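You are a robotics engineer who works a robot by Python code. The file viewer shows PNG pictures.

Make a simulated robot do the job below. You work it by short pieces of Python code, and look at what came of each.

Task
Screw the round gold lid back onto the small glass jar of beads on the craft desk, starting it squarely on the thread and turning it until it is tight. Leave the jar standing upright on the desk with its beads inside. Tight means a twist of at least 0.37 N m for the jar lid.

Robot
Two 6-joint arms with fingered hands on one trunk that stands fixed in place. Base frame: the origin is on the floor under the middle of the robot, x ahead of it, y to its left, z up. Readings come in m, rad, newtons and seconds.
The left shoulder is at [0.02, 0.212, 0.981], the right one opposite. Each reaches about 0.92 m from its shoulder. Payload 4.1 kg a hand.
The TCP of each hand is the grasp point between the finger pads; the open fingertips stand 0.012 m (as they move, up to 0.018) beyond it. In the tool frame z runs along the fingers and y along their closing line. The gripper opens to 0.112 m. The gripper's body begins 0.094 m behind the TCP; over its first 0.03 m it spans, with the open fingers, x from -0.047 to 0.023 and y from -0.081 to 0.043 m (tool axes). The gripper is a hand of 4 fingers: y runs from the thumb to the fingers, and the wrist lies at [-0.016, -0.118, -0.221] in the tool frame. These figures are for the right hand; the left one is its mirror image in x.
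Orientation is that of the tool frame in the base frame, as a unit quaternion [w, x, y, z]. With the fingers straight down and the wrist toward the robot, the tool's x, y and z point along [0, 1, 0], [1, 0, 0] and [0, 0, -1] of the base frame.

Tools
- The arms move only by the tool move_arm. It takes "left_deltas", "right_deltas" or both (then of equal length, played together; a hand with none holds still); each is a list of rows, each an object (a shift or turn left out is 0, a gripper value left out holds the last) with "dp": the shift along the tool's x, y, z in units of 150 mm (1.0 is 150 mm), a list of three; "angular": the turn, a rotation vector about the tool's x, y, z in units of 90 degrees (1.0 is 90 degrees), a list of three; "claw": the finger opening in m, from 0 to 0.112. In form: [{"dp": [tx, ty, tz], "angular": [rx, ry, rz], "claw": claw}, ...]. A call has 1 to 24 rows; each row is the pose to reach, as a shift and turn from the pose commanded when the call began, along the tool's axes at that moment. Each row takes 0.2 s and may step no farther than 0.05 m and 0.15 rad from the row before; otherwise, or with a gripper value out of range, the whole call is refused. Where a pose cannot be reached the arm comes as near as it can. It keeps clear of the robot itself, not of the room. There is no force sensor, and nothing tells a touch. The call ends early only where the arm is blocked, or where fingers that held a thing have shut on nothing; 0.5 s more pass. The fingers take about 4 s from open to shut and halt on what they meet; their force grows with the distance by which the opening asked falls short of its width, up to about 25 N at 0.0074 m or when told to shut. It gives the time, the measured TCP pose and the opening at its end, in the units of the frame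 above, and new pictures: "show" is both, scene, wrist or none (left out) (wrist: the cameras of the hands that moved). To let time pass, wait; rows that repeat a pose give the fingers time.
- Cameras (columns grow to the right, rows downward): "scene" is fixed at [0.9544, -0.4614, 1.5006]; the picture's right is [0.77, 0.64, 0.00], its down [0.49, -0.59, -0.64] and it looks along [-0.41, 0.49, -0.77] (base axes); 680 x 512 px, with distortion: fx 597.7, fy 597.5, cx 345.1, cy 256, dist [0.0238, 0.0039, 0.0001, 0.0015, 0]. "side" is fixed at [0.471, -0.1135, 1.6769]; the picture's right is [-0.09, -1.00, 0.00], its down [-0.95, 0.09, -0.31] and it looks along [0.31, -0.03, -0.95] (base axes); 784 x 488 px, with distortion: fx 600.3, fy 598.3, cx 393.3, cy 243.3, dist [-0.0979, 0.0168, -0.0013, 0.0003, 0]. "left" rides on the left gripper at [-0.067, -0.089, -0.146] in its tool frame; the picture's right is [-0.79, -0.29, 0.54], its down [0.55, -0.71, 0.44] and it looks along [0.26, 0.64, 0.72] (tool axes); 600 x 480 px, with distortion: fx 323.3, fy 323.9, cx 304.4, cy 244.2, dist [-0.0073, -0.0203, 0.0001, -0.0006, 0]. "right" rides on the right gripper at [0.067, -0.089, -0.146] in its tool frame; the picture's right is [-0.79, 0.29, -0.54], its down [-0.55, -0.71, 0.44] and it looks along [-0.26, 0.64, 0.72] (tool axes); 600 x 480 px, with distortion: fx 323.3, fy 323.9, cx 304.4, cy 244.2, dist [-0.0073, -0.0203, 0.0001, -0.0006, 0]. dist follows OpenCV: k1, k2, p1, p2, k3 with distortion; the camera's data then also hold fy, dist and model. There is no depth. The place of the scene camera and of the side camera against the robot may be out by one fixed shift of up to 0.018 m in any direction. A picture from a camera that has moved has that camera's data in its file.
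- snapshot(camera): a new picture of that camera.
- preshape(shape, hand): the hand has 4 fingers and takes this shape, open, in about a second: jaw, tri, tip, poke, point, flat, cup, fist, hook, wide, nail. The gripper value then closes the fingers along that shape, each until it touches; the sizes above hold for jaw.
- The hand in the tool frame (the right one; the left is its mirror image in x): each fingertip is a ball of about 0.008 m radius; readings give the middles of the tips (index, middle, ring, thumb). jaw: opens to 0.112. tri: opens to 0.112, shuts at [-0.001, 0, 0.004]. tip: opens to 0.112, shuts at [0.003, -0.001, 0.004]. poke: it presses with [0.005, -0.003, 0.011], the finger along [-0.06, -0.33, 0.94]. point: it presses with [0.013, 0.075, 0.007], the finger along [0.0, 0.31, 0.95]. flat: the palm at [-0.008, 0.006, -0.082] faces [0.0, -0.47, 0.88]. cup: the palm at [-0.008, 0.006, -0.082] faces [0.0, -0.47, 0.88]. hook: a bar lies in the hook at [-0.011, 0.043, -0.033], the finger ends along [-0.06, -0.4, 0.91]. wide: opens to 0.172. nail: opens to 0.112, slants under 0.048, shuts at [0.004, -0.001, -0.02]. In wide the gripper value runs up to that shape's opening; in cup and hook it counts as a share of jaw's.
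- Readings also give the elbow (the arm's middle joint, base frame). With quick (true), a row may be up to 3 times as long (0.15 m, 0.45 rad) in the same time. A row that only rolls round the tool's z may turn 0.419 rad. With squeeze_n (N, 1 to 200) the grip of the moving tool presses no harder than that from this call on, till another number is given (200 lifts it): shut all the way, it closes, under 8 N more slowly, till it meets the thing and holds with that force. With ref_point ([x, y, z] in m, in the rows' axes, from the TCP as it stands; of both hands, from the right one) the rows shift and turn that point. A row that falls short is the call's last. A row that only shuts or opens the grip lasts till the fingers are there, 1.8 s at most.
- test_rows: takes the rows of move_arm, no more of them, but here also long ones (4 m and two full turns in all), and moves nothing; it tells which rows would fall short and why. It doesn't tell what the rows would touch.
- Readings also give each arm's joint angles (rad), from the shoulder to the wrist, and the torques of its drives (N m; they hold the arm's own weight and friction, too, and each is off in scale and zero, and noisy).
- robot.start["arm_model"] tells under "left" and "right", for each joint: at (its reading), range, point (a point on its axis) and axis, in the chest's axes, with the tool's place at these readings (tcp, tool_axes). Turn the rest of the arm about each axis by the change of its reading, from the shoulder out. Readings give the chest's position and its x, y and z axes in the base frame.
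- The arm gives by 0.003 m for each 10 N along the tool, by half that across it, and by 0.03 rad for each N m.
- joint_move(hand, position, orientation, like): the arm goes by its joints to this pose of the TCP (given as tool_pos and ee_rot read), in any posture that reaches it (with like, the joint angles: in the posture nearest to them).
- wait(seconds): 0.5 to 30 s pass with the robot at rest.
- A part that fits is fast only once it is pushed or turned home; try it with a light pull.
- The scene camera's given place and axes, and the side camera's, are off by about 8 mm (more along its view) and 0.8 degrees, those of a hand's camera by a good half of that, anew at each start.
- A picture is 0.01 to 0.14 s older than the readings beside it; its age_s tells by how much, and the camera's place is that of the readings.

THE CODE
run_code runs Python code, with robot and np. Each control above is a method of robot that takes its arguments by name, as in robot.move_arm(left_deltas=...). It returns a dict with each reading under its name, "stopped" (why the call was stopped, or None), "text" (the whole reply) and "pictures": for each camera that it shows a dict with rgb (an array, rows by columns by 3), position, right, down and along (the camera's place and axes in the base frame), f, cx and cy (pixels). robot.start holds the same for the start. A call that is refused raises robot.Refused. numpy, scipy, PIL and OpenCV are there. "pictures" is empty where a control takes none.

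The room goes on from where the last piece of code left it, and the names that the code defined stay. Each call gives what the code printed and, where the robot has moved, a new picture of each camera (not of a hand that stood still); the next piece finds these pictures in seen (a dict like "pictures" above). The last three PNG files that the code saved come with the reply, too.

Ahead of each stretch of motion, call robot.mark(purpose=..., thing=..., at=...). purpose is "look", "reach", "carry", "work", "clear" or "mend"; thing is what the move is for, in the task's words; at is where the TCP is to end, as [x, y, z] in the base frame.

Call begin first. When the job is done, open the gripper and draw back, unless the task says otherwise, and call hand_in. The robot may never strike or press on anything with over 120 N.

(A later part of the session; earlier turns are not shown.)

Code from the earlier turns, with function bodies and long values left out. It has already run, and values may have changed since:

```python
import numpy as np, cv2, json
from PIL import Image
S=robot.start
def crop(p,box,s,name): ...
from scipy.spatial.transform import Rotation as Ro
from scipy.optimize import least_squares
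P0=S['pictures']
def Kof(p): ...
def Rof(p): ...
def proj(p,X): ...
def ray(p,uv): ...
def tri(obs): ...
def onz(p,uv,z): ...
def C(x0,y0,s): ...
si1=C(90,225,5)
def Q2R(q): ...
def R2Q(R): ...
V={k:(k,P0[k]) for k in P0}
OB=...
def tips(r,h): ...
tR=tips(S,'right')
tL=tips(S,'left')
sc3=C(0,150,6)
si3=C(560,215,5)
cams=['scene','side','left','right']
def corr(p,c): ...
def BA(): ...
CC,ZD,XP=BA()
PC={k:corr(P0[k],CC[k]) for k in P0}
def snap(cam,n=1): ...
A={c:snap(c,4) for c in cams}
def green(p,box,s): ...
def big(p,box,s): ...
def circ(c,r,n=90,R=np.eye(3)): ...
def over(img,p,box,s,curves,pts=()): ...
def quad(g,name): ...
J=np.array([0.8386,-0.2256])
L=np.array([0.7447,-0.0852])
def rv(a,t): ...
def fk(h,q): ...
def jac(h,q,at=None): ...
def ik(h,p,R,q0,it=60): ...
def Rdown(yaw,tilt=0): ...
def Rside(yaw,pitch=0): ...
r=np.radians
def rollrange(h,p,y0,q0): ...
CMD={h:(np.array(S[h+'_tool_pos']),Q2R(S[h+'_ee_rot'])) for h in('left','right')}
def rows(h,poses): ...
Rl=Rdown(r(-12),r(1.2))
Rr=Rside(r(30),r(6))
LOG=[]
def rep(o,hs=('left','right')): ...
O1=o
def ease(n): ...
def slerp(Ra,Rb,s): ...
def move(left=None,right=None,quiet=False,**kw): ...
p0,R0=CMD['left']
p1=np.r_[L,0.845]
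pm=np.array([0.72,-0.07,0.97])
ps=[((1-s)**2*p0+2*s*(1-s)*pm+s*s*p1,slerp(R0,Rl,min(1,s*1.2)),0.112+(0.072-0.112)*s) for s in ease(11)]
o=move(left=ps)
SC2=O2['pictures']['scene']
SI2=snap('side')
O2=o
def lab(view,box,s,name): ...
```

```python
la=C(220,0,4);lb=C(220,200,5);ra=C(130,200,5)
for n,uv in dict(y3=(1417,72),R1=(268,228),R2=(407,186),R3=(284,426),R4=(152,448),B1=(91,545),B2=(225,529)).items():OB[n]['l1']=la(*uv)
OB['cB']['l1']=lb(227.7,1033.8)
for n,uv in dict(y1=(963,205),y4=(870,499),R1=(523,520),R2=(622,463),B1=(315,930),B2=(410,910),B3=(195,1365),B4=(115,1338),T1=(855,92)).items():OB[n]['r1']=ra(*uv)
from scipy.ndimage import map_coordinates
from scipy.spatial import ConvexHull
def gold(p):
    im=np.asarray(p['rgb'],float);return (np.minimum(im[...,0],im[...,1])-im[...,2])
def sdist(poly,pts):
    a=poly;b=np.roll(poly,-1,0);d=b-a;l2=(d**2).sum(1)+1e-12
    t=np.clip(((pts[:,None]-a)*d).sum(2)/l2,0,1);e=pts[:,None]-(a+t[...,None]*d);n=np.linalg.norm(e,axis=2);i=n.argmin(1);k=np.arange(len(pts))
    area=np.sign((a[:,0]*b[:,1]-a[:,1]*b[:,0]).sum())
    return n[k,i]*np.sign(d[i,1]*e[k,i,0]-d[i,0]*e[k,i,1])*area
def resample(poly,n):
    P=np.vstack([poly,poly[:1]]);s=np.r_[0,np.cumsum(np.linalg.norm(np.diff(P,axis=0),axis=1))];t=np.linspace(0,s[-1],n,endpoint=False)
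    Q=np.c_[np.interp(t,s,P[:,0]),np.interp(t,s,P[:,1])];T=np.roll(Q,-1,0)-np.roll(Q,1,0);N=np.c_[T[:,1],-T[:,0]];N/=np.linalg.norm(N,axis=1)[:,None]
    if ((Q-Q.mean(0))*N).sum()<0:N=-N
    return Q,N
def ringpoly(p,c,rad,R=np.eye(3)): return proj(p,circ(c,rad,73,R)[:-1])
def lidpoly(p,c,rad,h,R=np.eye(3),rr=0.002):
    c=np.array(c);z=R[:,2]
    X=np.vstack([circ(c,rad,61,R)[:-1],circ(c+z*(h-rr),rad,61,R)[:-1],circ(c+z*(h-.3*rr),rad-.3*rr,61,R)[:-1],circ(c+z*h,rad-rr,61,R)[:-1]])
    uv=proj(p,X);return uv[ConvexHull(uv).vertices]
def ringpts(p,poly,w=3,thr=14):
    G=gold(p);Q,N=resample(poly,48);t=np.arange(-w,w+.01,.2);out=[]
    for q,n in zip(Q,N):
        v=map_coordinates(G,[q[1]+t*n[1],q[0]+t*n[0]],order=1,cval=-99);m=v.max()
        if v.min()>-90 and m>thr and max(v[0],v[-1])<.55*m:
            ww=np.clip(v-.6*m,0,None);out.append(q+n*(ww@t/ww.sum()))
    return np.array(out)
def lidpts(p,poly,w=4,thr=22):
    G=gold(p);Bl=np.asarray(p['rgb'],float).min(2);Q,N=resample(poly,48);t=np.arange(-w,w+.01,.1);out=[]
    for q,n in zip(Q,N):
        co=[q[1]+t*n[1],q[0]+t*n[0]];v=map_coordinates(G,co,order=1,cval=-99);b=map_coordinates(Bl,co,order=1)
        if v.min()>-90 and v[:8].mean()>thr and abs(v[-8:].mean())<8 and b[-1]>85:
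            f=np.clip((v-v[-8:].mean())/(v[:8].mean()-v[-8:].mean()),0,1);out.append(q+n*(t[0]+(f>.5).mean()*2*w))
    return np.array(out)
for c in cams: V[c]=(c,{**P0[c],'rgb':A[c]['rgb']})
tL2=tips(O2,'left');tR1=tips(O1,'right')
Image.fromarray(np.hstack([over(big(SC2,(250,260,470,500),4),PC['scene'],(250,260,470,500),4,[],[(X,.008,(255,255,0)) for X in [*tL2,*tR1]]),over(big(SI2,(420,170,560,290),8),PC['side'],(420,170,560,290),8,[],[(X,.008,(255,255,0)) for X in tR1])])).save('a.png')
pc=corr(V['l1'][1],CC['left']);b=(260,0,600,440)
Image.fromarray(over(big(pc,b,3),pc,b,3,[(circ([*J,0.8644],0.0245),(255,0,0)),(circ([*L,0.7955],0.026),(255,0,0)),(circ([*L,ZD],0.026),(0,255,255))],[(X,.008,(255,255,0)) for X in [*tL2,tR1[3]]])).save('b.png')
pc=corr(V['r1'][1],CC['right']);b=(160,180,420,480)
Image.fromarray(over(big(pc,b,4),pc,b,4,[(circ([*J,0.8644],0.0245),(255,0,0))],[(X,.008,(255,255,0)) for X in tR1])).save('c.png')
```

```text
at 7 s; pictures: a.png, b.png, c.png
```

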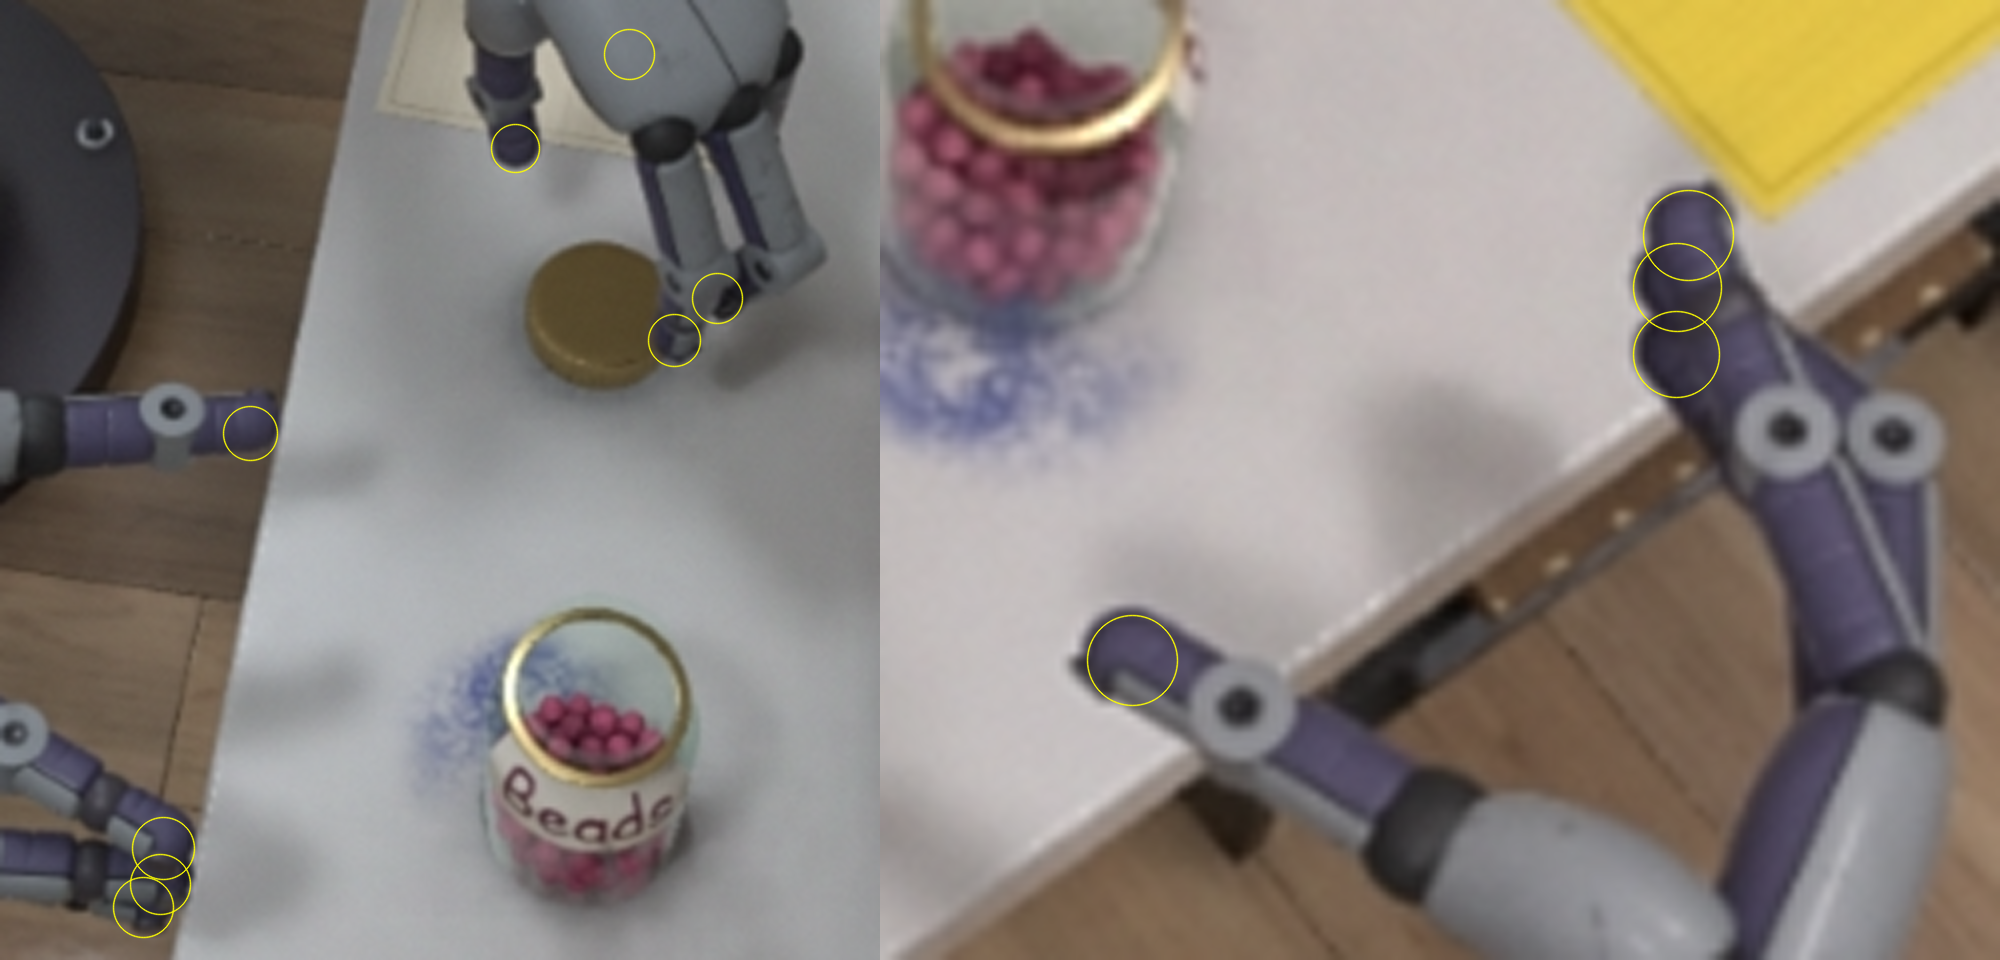

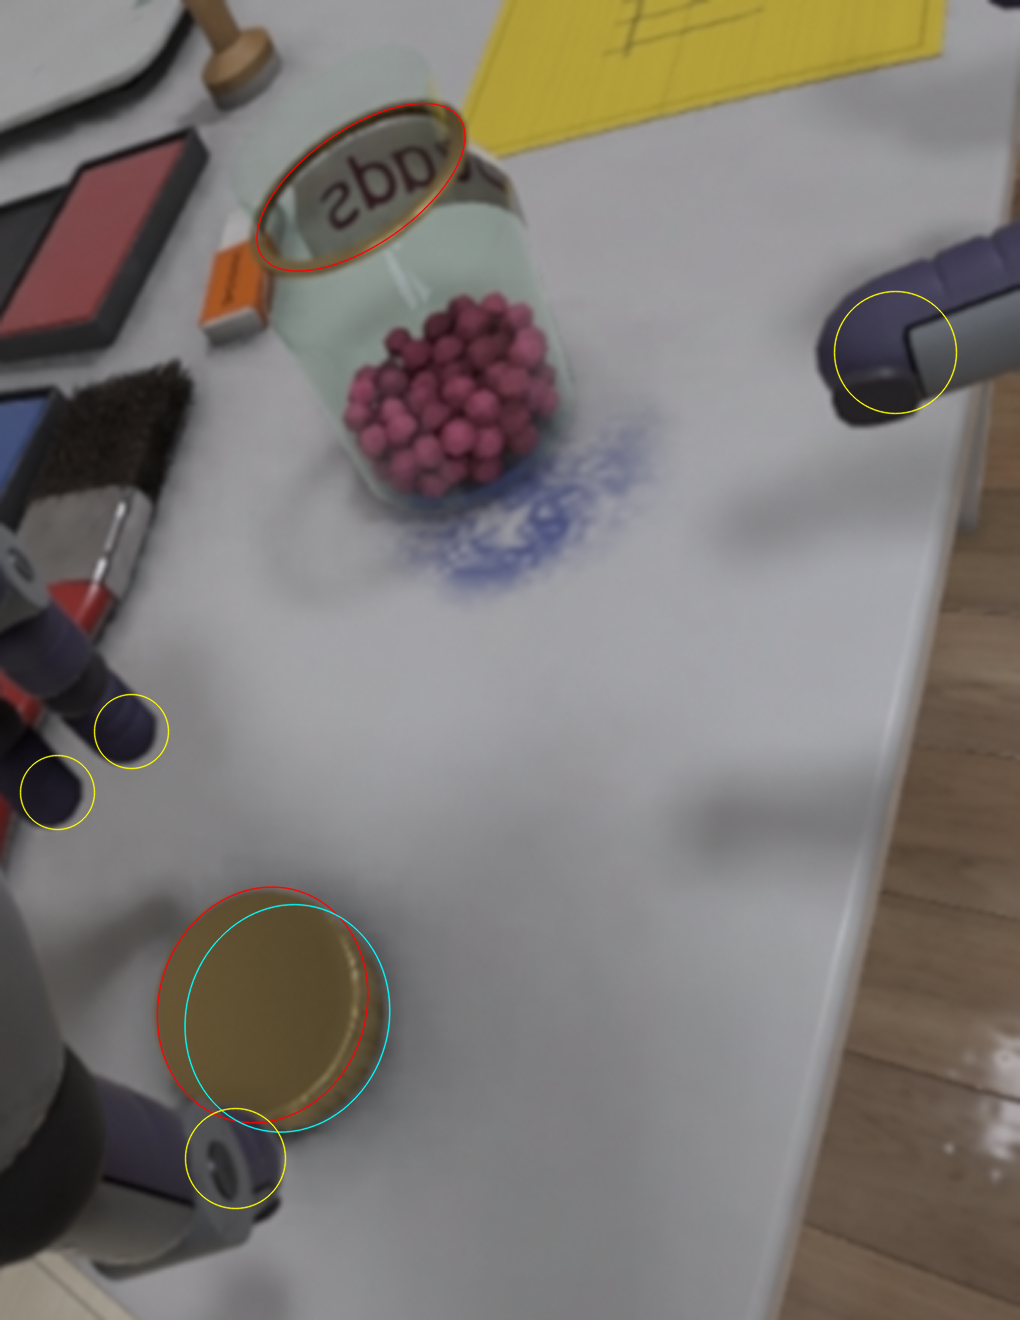

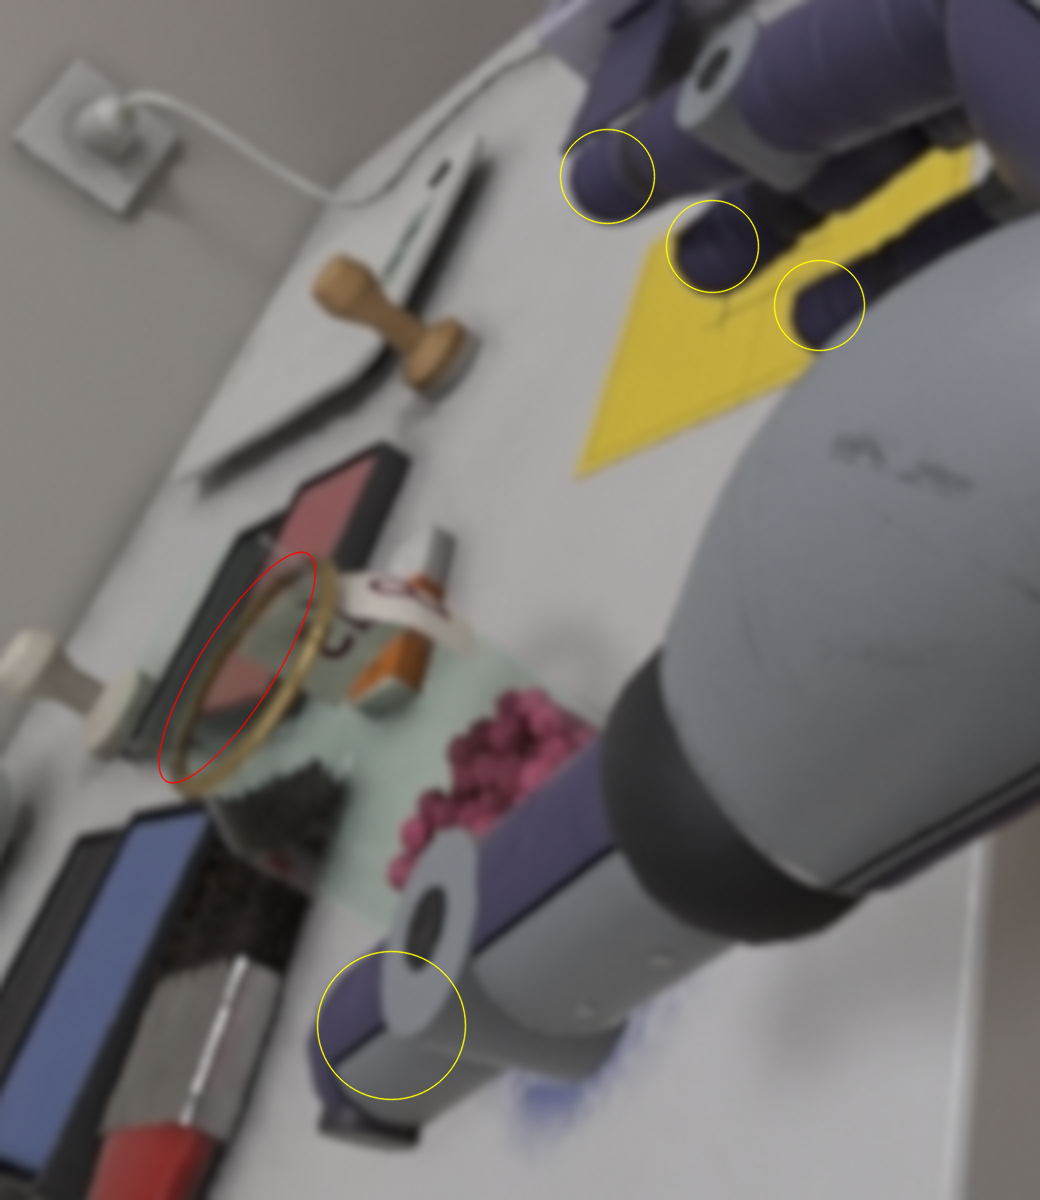

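```python
sa=C(250,260,4);sb=C(420,170,8);lc=C(260,0,3)
KN=[('scene',tR[2],sc3(445,915),3),('scene',tR[1],sc3(617,850),3),('scene',tR[0],sc3(765,755),3),('side',tR[0],si3(178,243),2),('side',tL[0],si1(542,648),2),
('scene',tL2[3],sa(515,143),1.3),('scene',tL2[0],sa(677,339),1.3),('scene',tR1[3],sa(250,428),1.3),('scene',tR1[0],sa(166,846),1.3),('scene',tR1[2],sa(146,903),1.5),
('side',tR1[3],sb(1130-880,655),1),('side',tR1[0],sb(1688-880,229),1),('side',tR1[2],sb(1676-880,352),1.2),
('l1',tL2[0],lb(404,214),1.8),('l1',tL2[1],lb(277,318),1.8),('l1',tR1[3],lc(885,349),4),
('r1',tR1[0],ra(919,124),1.8),('r1',tR1[1],ra(1049,212),1.8),('r1',tR1[2],ra(1194,288),2.2)]
RP={};LP={}
for v,(c,p) in V.items():
    pc=corr(p,CC[c])
    RP[v]=ringpts(p,ringpoly(pc,[*J,0.8644 if v!='r1' else 0.8605],0.0242),w=3 if v in cams else 4)
    if v!='r1':LP[v]=lidpts(p,lidpoly(pc,[*L,ZD],0.026,0.0135))
    print(v,len(RP[v]),len(LP.get(v,[])))
def BA2():
    names=list(OB);hv=[v for v in V if V[v][0] in('left','right')];n0=36+6*len(hv)
    def unpack(x): return {c:x[6*i:6*i+6] for i,c in enumerate(cams)},x[24:27],x[27],x[28:32],x[32:36],{v:x[36+6*i:42+6*i] for i,v in enumerate(hv)},x[n0:].reshape(-1,3)
    def res(x,verbose=False):
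        cc,sh,zd,jr,ld,vv,X=unpack(x);r=[]
        PV={v:corr(p,cc[c]+vv.get(v,0)) for v,(c,p) in V.items()}
        for v in V:
            idx=[i for i,n in enumerate(names) if v in OB[n]]
            if idx:
                e=proj(PV[v],X[idx])-np.array([OB[names[i]][v] for i in idx]); r+=list(e.ravel()/0.45)
                if verbose: print(v,'rms',e.std().round(2),'max',names[idx[np.abs(e).max(1).argmax()]],np.abs(e).max().round(2))
            if len(RP.get(v,[]))>3:
                e=sdist(ringpoly(PV[v],jr[:3],jr[3]),RP[v]);r+=list(e/.7)
                if verbose:print('  ring',e.mean().round(2),e.std().round(2))
            if len(LP.get(v,[]))>3:
                e=sdist(lidpoly(PV[v],[*ld[:2],zd],ld[2],ld[3]),LP[v]);r+=list(e/.7)
                if verbose:print('  lid',e.mean().round(2),e.std().round(2))
        for i,n in enumerate(names):
            if n[0] in 'cwpy': r.append((X[i,2]-zd-.0003)/0.0003)
        for v,Xk,uv,s in KN:
            e=(proj(PV[v],Xk)[0]-uv); r+=list(e/s)
            if verbose: print('  kn',v,e.round(1))
        for c in cams:
            if c in('scene','side'):
                r+=list((cc[c][:3]-Rof(P0[c]).T@sh)/np.array([.005,.005,.008]))+list(cc[c][3:]/np.radians(.5))
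            else: r+=list(cc[c][:3]/np.array([.003,.003,.004]))+list(cc[c][3:]/np.radians(.3))
        for v in hv:r+=list(vv[v][:3]/.0006)+list(vv[v][3:]/.002)
        r+=list(sh/.008)
        return (np.array(r),PV) if verbose else np.array(r)
    x0=np.r_[np.concatenate([CC[c] for c in cams]),0,0,0,ZD,J,.863,.0242,L,.026,.0135,np.zeros(6*len(hv)),np.array([XP[n] for n in names]).ravel()]
    o=least_squares(res,x0,x_scale=1e-3,loss='soft_l1',f_scale=2,max_nfev=15);_,PV=res(o.x,True)
    cc,sh,zd,jr,ld,vv,X=unpack(o.x); sd=np.sqrt(np.diag(np.linalg.inv(o.jac.T@o.jac)))
    print('desk',zd,'jar',jr,'lid',ld,'sd',sd[27:36])
    for c in cams: print(c,cc[c][:3],np.degrees(cc[c][3:]))
    return cc,zd,dict(zip(names,X)),jr,ld,PV
CC,ZD,XP,JR,LD,PV=BA2()
PC={k:PV[k] for k in cams};J=JR[:2];L=LD[:2]
pc=PV['l1'];b=(320,0,480,180)
cur=[(circ(JR[:3],JR[3]),(255,0,0)),(circ([*J,JR[2]+.015],0.0235),(255,255,0)),(circ([*J,ZD+.069],0.030),(0,255,255)),(circ([*J,ZD+.004],0.030),(0,255,255))]
Image.fromarray(np.hstack([over(big(pc,b,6),pc,b,6,cur),over(green(pc,b,6),pc,b,6,cur)])).save('a.png')
```

```text
scene 40 48
right 35 36
left 21 48
side 48 48
r1 32 0
l1 37 26
scene rms 0.25 max cB 0.67
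  ring 0.1 0.11
  lid -0.03 0.21
right rms 0.25 max B1 0.7
  ring -0.04 0.13
  lid -0.17 0.12
left rms 0.4 max B3 1.7
  ring -0.26 0.14
  lid -0.18 0.15
side rms 0.24 max wA 0.67
  ring -0.09 0.11
  lid -0.18 0.16
r1 rms 0.36 max B2 0.85
  ring -0.04 0.13
l1 rms 0.39 max cB 1.32
  ring 0.08 0.19
  lid 0.45 0.15
  kn scene [ 0.6 -2.2]
  kn scene [-1.3 -1.5]
  kn scene [-1.2 -0.5]
  kn side [0.5 0.5]
  kn side [-1.8 -1.8]
  kn scene [0.8 0.4]
  kn scene [ 0.2 -0.6]
  kn scene [0.6 0.4]
  kn scene [-0.3 -0.2]
  kn scene [-0.2  0.5]
  kn side [ 0.3 -0.2]
  kn side [ 0.1 -0.2]
  kn side [ 0.  -0.7]
  kn l1 [0.2 0.3]
  kn l1 [0.7 0.2]
  kn l1 [ 3.2 -1.9]
  kn r1 [1.  0.1]
  kn r1 [1.2 0.1]
  kn r1 [-1.1 -0.4]
desk 0.7810010605057486 jar [ 0.8381 -0.2256  0.8626  0.0236] lid [ 0.7449 -0.0856  0.025   0.0145] sd [0.0007 0.0006 0.0004 0.0006 0.0001 0.0006 0.0005 0.0001 0.0005]
scene [0.0025 0.0171 0.0031] [0.1348 0.1346 0.4343]
side [0.0071 0.0024 0.0027] [-0.0639 -0.0415  0.2964]
left [0.0007 0.0017 0.0044] [-0.3045  0.2098 -0.0984]
right [-0.0004  0.0003  0.0022] [-0.2846  0.2983  0.0335]
at 7 s; pictures: a.png
```

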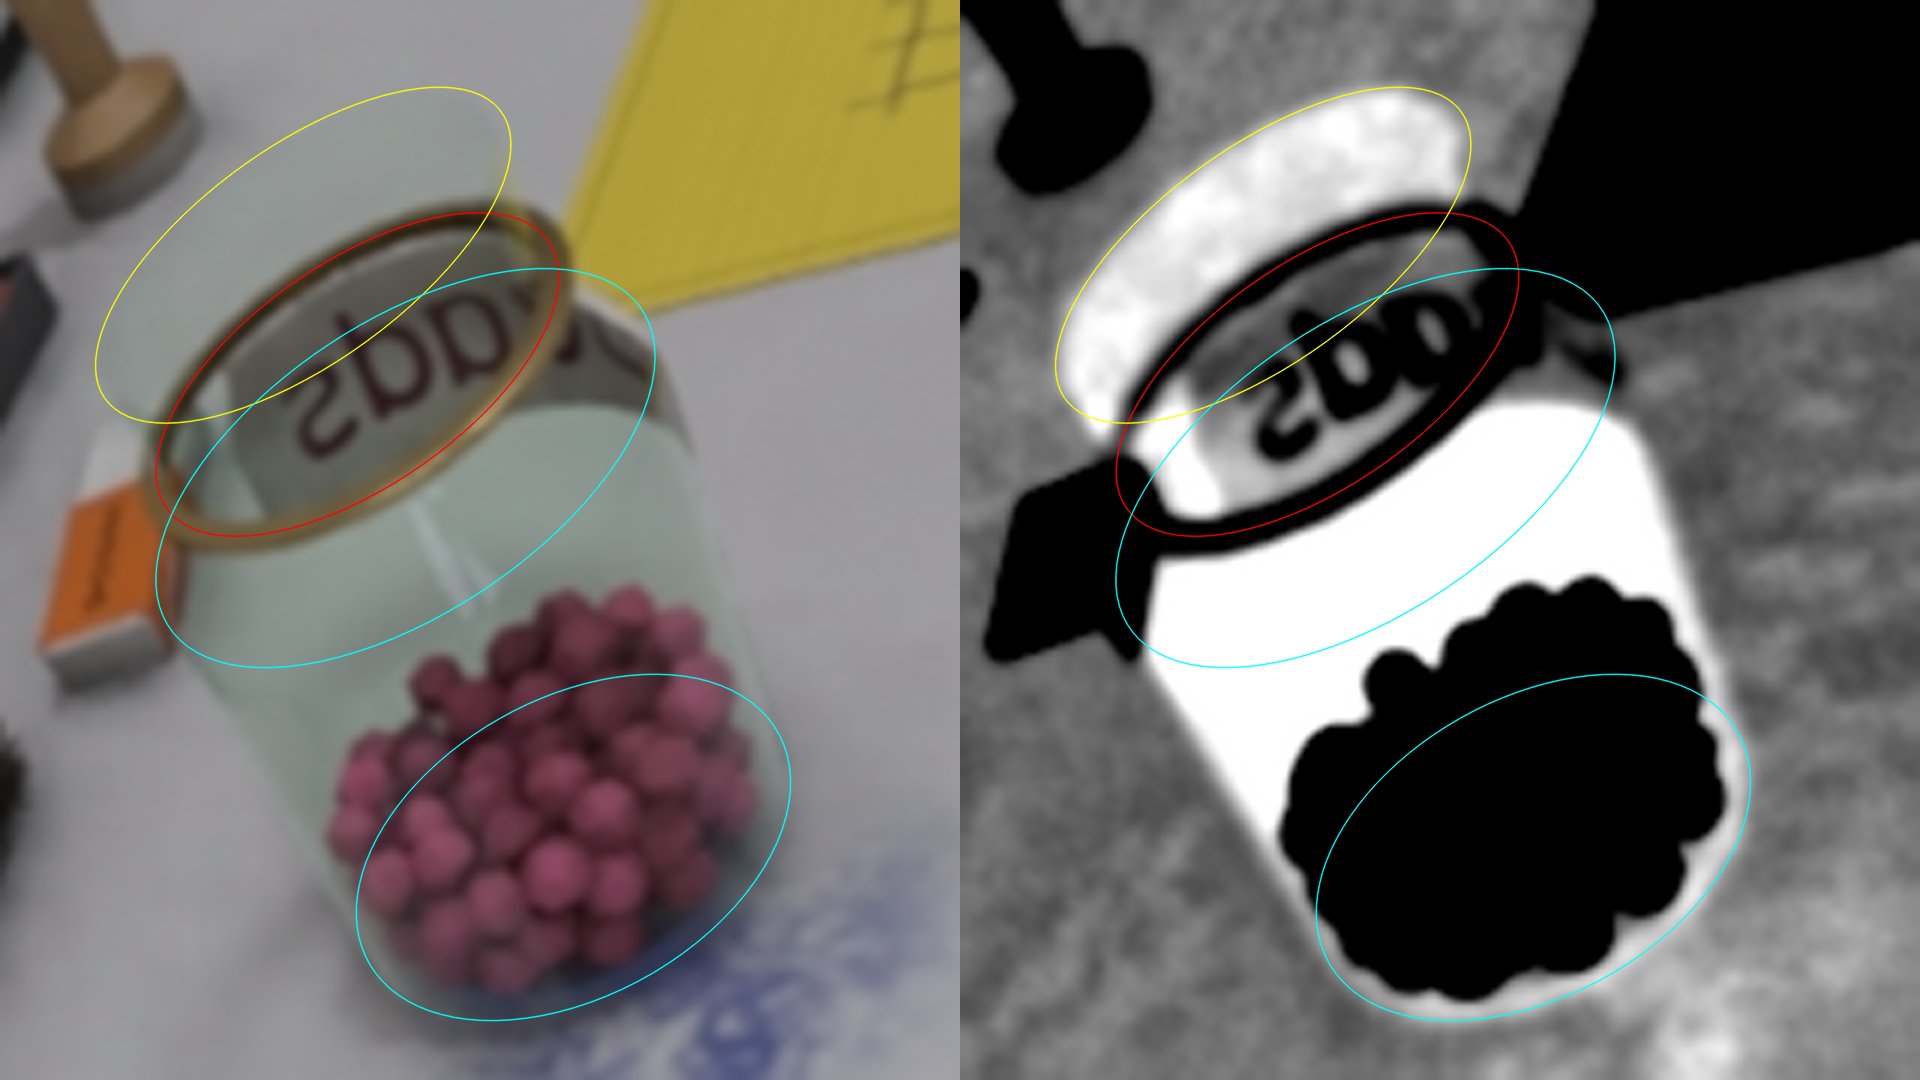

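```python
CMD['left']=(CMD['left'][0]+np.array([-.001,-.0013,.0011]),CMD['left'][1])
Rl=Rdown(r(-11),r(0.3))
gL=np.r_[L,ZD+.0134]-0.001*Rl[:,1]
gR=np.r_[J,ZD+.0505]-0.001*Rr[:,2]
pl,Rl0=CMD['left'];pr,_=CMD['right'];E=ease(8)
psL=[(pl+(gL-pl)*s,slerp(Rl0,Rl,s*s),0.072-0.008*min(1,2*s)) for s in E]
psR=[(pr+(gR-pr)*np.array([s,s,1-(1-s)**2]),Rr,0.112-0.03*s) for s in E]
t=robot.test_rows(left_deltas=rows('left',psL),right_deltas=rows('right',psR))['text'];print(t)
if t.startswith('every row'):
    robot.mark(purpose='reach',thing='round gold lid (left hand) and glass jar of beads (right hand)',at=gL.tolist())
    o=move(left=psL,right=psR)
```

```text
every row is in reach
left fingertips at the last pose, as now bent (base frame): [[0.786, -0.104, 0.79], [0.787, -0.083, 0.79], [0.727, -0.055, 0.839], [0.701, -0.077, 0.79]]
right fingertips at the last pose, as now bent (base frame): [[0.873, -0.278, 0.843], [0.872, -0.28, 0.82], [0.866, -0.283, 0.798], [0.807, -0.17, 0.831]]
t 8.7 stopped None
left pos [ 0.7431 -0.0875  0.7929] err mm [-0.9 -2.1 -1.5] rot mrad [-0.1 -6.1 -5. ] w 0.0648
   q [-0.468, 1.456, 0.0, 0.606, -0.717, 0.681, 0.635] tau [-7.59, -18.31, -0.74, -10.42, -1.26, -0.97, 0.15]
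   tips [[-0.0096, 0.0399, 0.004], [0.0103, 0.04, 0.0043], [0.0276, -0.0218, -0.0465], [0.0002, -0.0416, 0.0043]]
right pos [ 0.8368 -0.2241  0.8305] err mm [-0.4  2.  -1.1] rot mrad [-0.8 -0.9  3.9] w 0.0817
   q [0.014, 1.279, 0.0, 1.166, 0.171, -0.846, 1.051] tau [-9.05, -23.37, -0.12, -4.72, -1.06, -1.25, -0.14]
   tips [[0.01, 0.0476, 0.0045], [-0.0114, 0.0474, 0.004], [-0.0331, 0.0489, -0.0002], [-0.0004, -0.0489, 0.0035]]
at 9 s; pictures: scene, right, left, side
```

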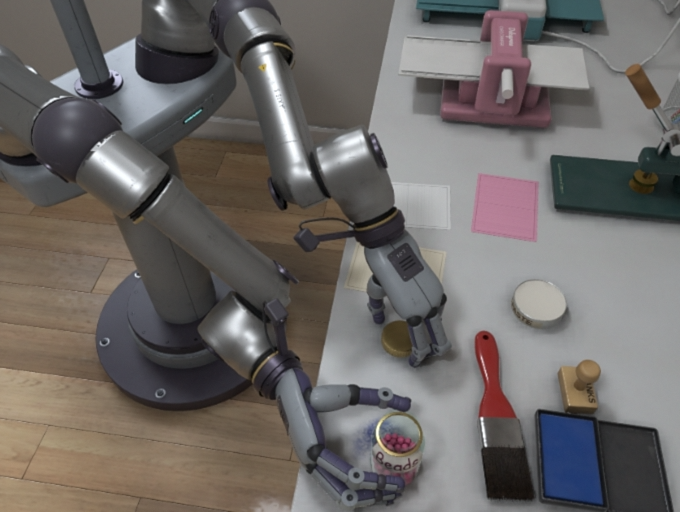

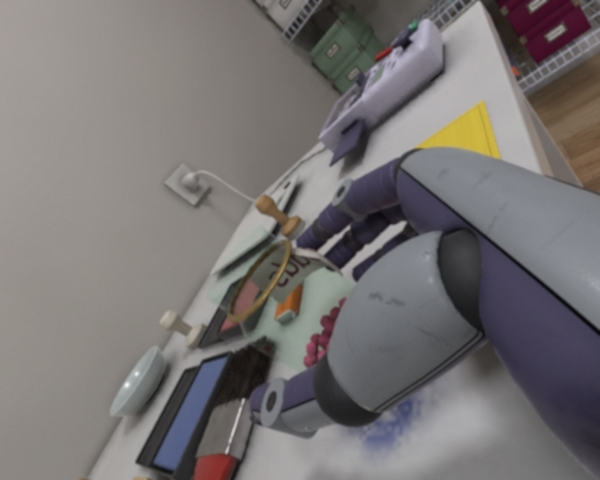

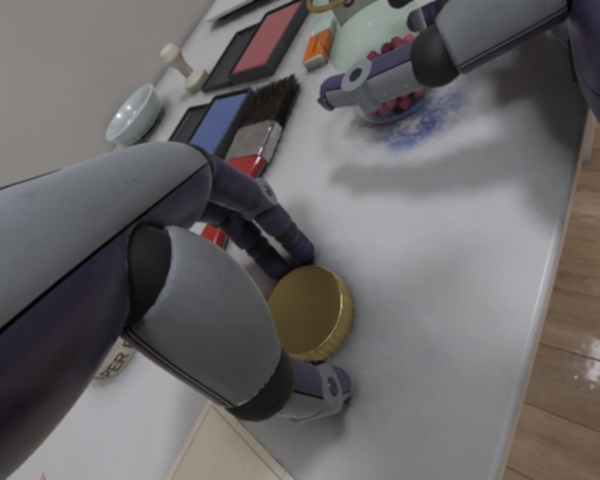

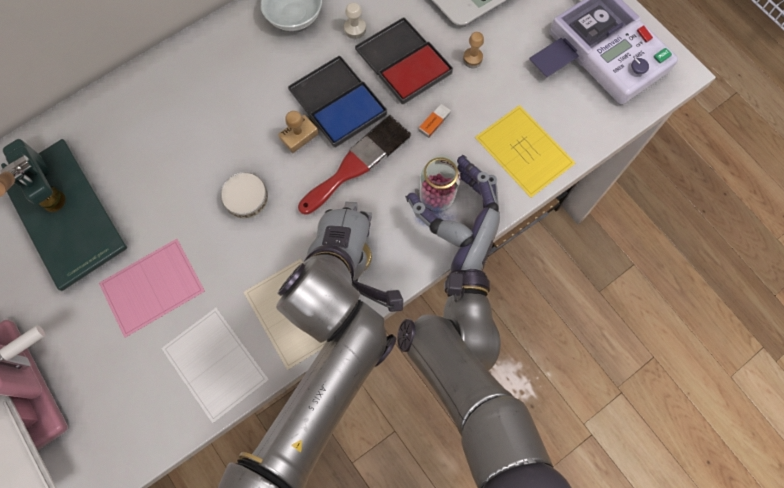

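```python
O3=o
Rn=np.array([[-0.7918,-0.5535,-0.2582],[0.2877,-0.7108,0.6418],[-0.5389,0.4339,0.7221]]);Rn=Ro.from_matrix(Rn).as_matrix()
HE={'right':(np.array([.0673,-.0894,-.1464]),Rn),'left':(np.array([-.0673,-.0894,-.1464]),np.diag([-1,1,1])@Rn@np.diag([-1,1,1]))}
def intool(h,p):
    q=dict(p);q['position']=HE[h][0];q['right'],q['down'],q['along']=HE[h][1].T;return corr(q,CC[h])
def pose_from_cam(h,p):
    R=Ro.from_matrix(Rof(p)).as_matrix()@HE[h][1].T;return p['position']-R@HE[h][0],R
l3=snap('left',4);r3=snap('right',4)
for h,p in(('left',l3),('right',r3)):
    pp,RR=pose_from_cam(h,p);print(h,'cam-derived err',((pp-CMD[h][0])*1e3).round(1),(Ro.from_matrix(RR@CMD[h][1].T).as_rotvec()*1e3).round(1),'fk',((fk(h,np.array(o[h+'_joint angles']))[0]-CMD[h][0])*1e3).round(1))
FL=np.diag([1,-1,-1.])
def fitlid(p,c0,R0=FL,rad=0.0253,h=0.0145,pts=None):
    if pts is None: pts=lidpts(p,lidpoly(p,c0,rad,h,R0),w=6)
    f=lambda x:sdist(lidpoly(p,x,rad,h,R0),pts)
    o=least_squares(f,c0,x_scale=1e-3,loss='soft_l1',f_scale=.5);return o.x,pts,o.fun.std()
pt=intool('left',l3);c,pts,sd=fitlid(pt,np.array([0.001,.001,.0125]));print('lid bottom centre in tool',c,len(pts),sd)
b=(230,220,390,430);i1=over(big(pt,b,5),pt,b,5,[(circ(c,.0253),(0,255,255)),(circ(c-[0,0,.0125],.0253),(255,0,0))],[(X,.008,(255,255,0)) for X in o['left_fingertips']])
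RJ=Rr.T.copy()
def fitring(p,c0,R0,w=5,pts=None):
    if pts is None: pts=ringpts(p,ringpoly(p,c0,JR[3],R0),w=w)
    f=lambda x:sdist(ringpoly(p,x[:3],JR[3],R0@Ro.from_rotvec([x[3],x[4],0]).as_matrix()),pts)
    o=least_squares(f,np.r_[c0,0,0],x_scale=1e-3,loss='soft_l1',f_scale=.3);return o.x[:3],R0@Ro.from_rotvec([o.x[3],o.x[4],0]).as_matrix(),pts,o.fun.std()
pt=intool('right',r3);c0=Rr.T@(JR[:3]-o['right_tool_pos']);c2,R2,pts,sd=fitring(pt,c0,RJ);c2,R2,pts,sd=fitring(pt,c2,R2);print('ring in tool',c0,c2,'axis',RJ[:,2],R2[:,2],len(pts),sd)
RING_FREE=(c2,R2)
b=(190,180,390,390);i2=over(big(pt,b,5),pt,b,5,[(circ(c2,JR[3],90,R2),(255,0,0)),(circ(c2+.0146*R2[:,2],.0227,90,R2),(0,255,255))],[(X,.008,(255,255,0)) for X in o['right_fingertips']])
Image.fromarray(np.hstack([i1,i2])).save('a.png')
```

```text
left cam-derived err [ 0.9  0.2 -0.7] [-1.  -8.1 -2.2] fk [-0.5 -1.2 -0.4]
right cam-derived err [-0.4 -0.3 -0.6] [-1.5 -2.   1.5] fk [-0.2  1.7  0.2]
lid bottom centre in tool [0.0005 0.0014 0.0144] 8 0.1992251847130292
ring in tool [ 0.032   0.0019 -0.003 ] [ 0.0314 -0.0004 -0.002 ] axis [ 0.9945  0.     -0.1045] [ 0.9954  0.0097 -0.095 ] 40 0.21300970462785734
at 9 s; pictures: a.png
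```

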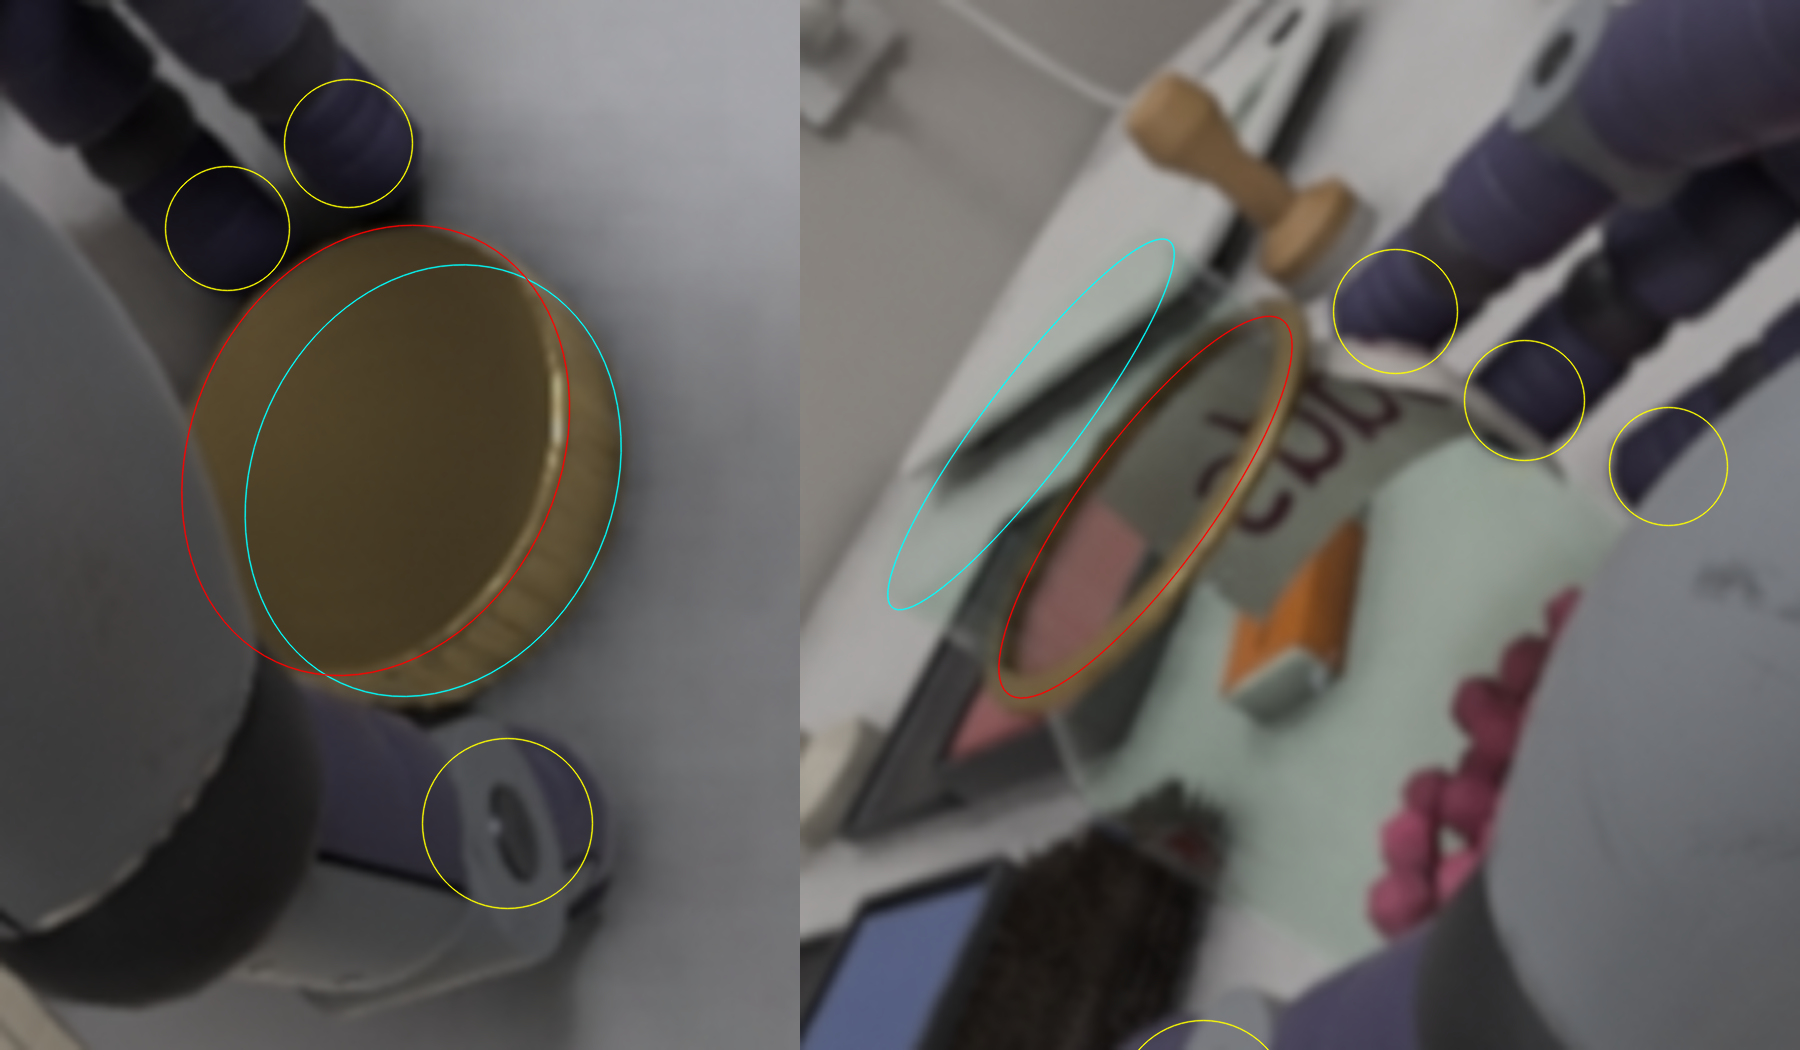

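```python
o=move(left=[(*CMD['left'],0.0)],right=[(*CMD['right'],0.0)])
O4=o;l4=snap('left',4);r4=snap('right',4)
def show2(l,rr,o,c,c2,R2,name='a.png'):
    pt=intool('left',l)
    b=(230,220,390,430);i1=over(big(pt,b,5),pt,b,5,[(circ(c,.0253),(0,255,255)),(circ(c-[0,0,.0125],.0253),(255,0,0))],[(X,.008,(255,255,0)) for X in o['left_fingertips']])
    pt=intool('right',rr)
    for k in range(3):c2,R2,pts,sd=fitring(pt,c2,R2)
    print('ring in tool',c2,'axis',R2[:,2],len(pts),sd)
    b=(190,180,390,390);i2=over(big(pt,b,5),pt,b,5,[(circ(c2,JR[3],90,R2),(255,0,0)),(circ(c2+.0146*R2[:,2],.0227,90,R2),(0,255,255))],[(X,.008,(255,255,0)) for X in o['right_fingertips']])
    Image.fromarray(np.hstack([i1,i2])).save(name);return c2,R2
cL3=c.copy();c2,R2=show2(l4,r4,o,cL3,c2,R2)
```

```text
t 10.6 stopped None
left pos [ 0.7426 -0.0854  0.7934] err mm [-1.4  0.  -1. ] rot mrad [-0.5  3.9 -0.6] w 0.0385
   q [-0.468, 1.459, 0.0, 0.595, -0.707, 0.689, 0.623] tau [-7.16, -17.79, -0.6, -10.26, -1.6, -0.93, 0.17]
   tips [[-0.0082, 0.025, 0.0041], [0.011, 0.024, 0.0042], [0.027, -0.0243, -0.0549], [0.0001, -0.0343, 0.0034]]
right pos [ 0.8367 -0.2244  0.8309] err mm [-0.5  1.7 -0.7] rot mrad [-1.7 -2.6  5. ] w 0.0507
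   q [0.016, 1.279, 0.0, 1.168, 0.171, -0.848, 1.049] tau [-8.68, -22.38, -0.28, -4.55, -1.1, -1.06, -0.03]
   tips [[0.009, 0.0328, 0.004], [-0.0103, 0.0329, 0.0042], [-0.0313, 0.0321, -0.0003], [0.0008, -0.0357, 0.0031]]
ring in tool [ 0.0316 -0.0029 -0.0039] axis [ 0.9934  0.0319 -0.1101] 42 0.2548674311317823
at 11 s; pictures: scene, right, left, side, a.png
```

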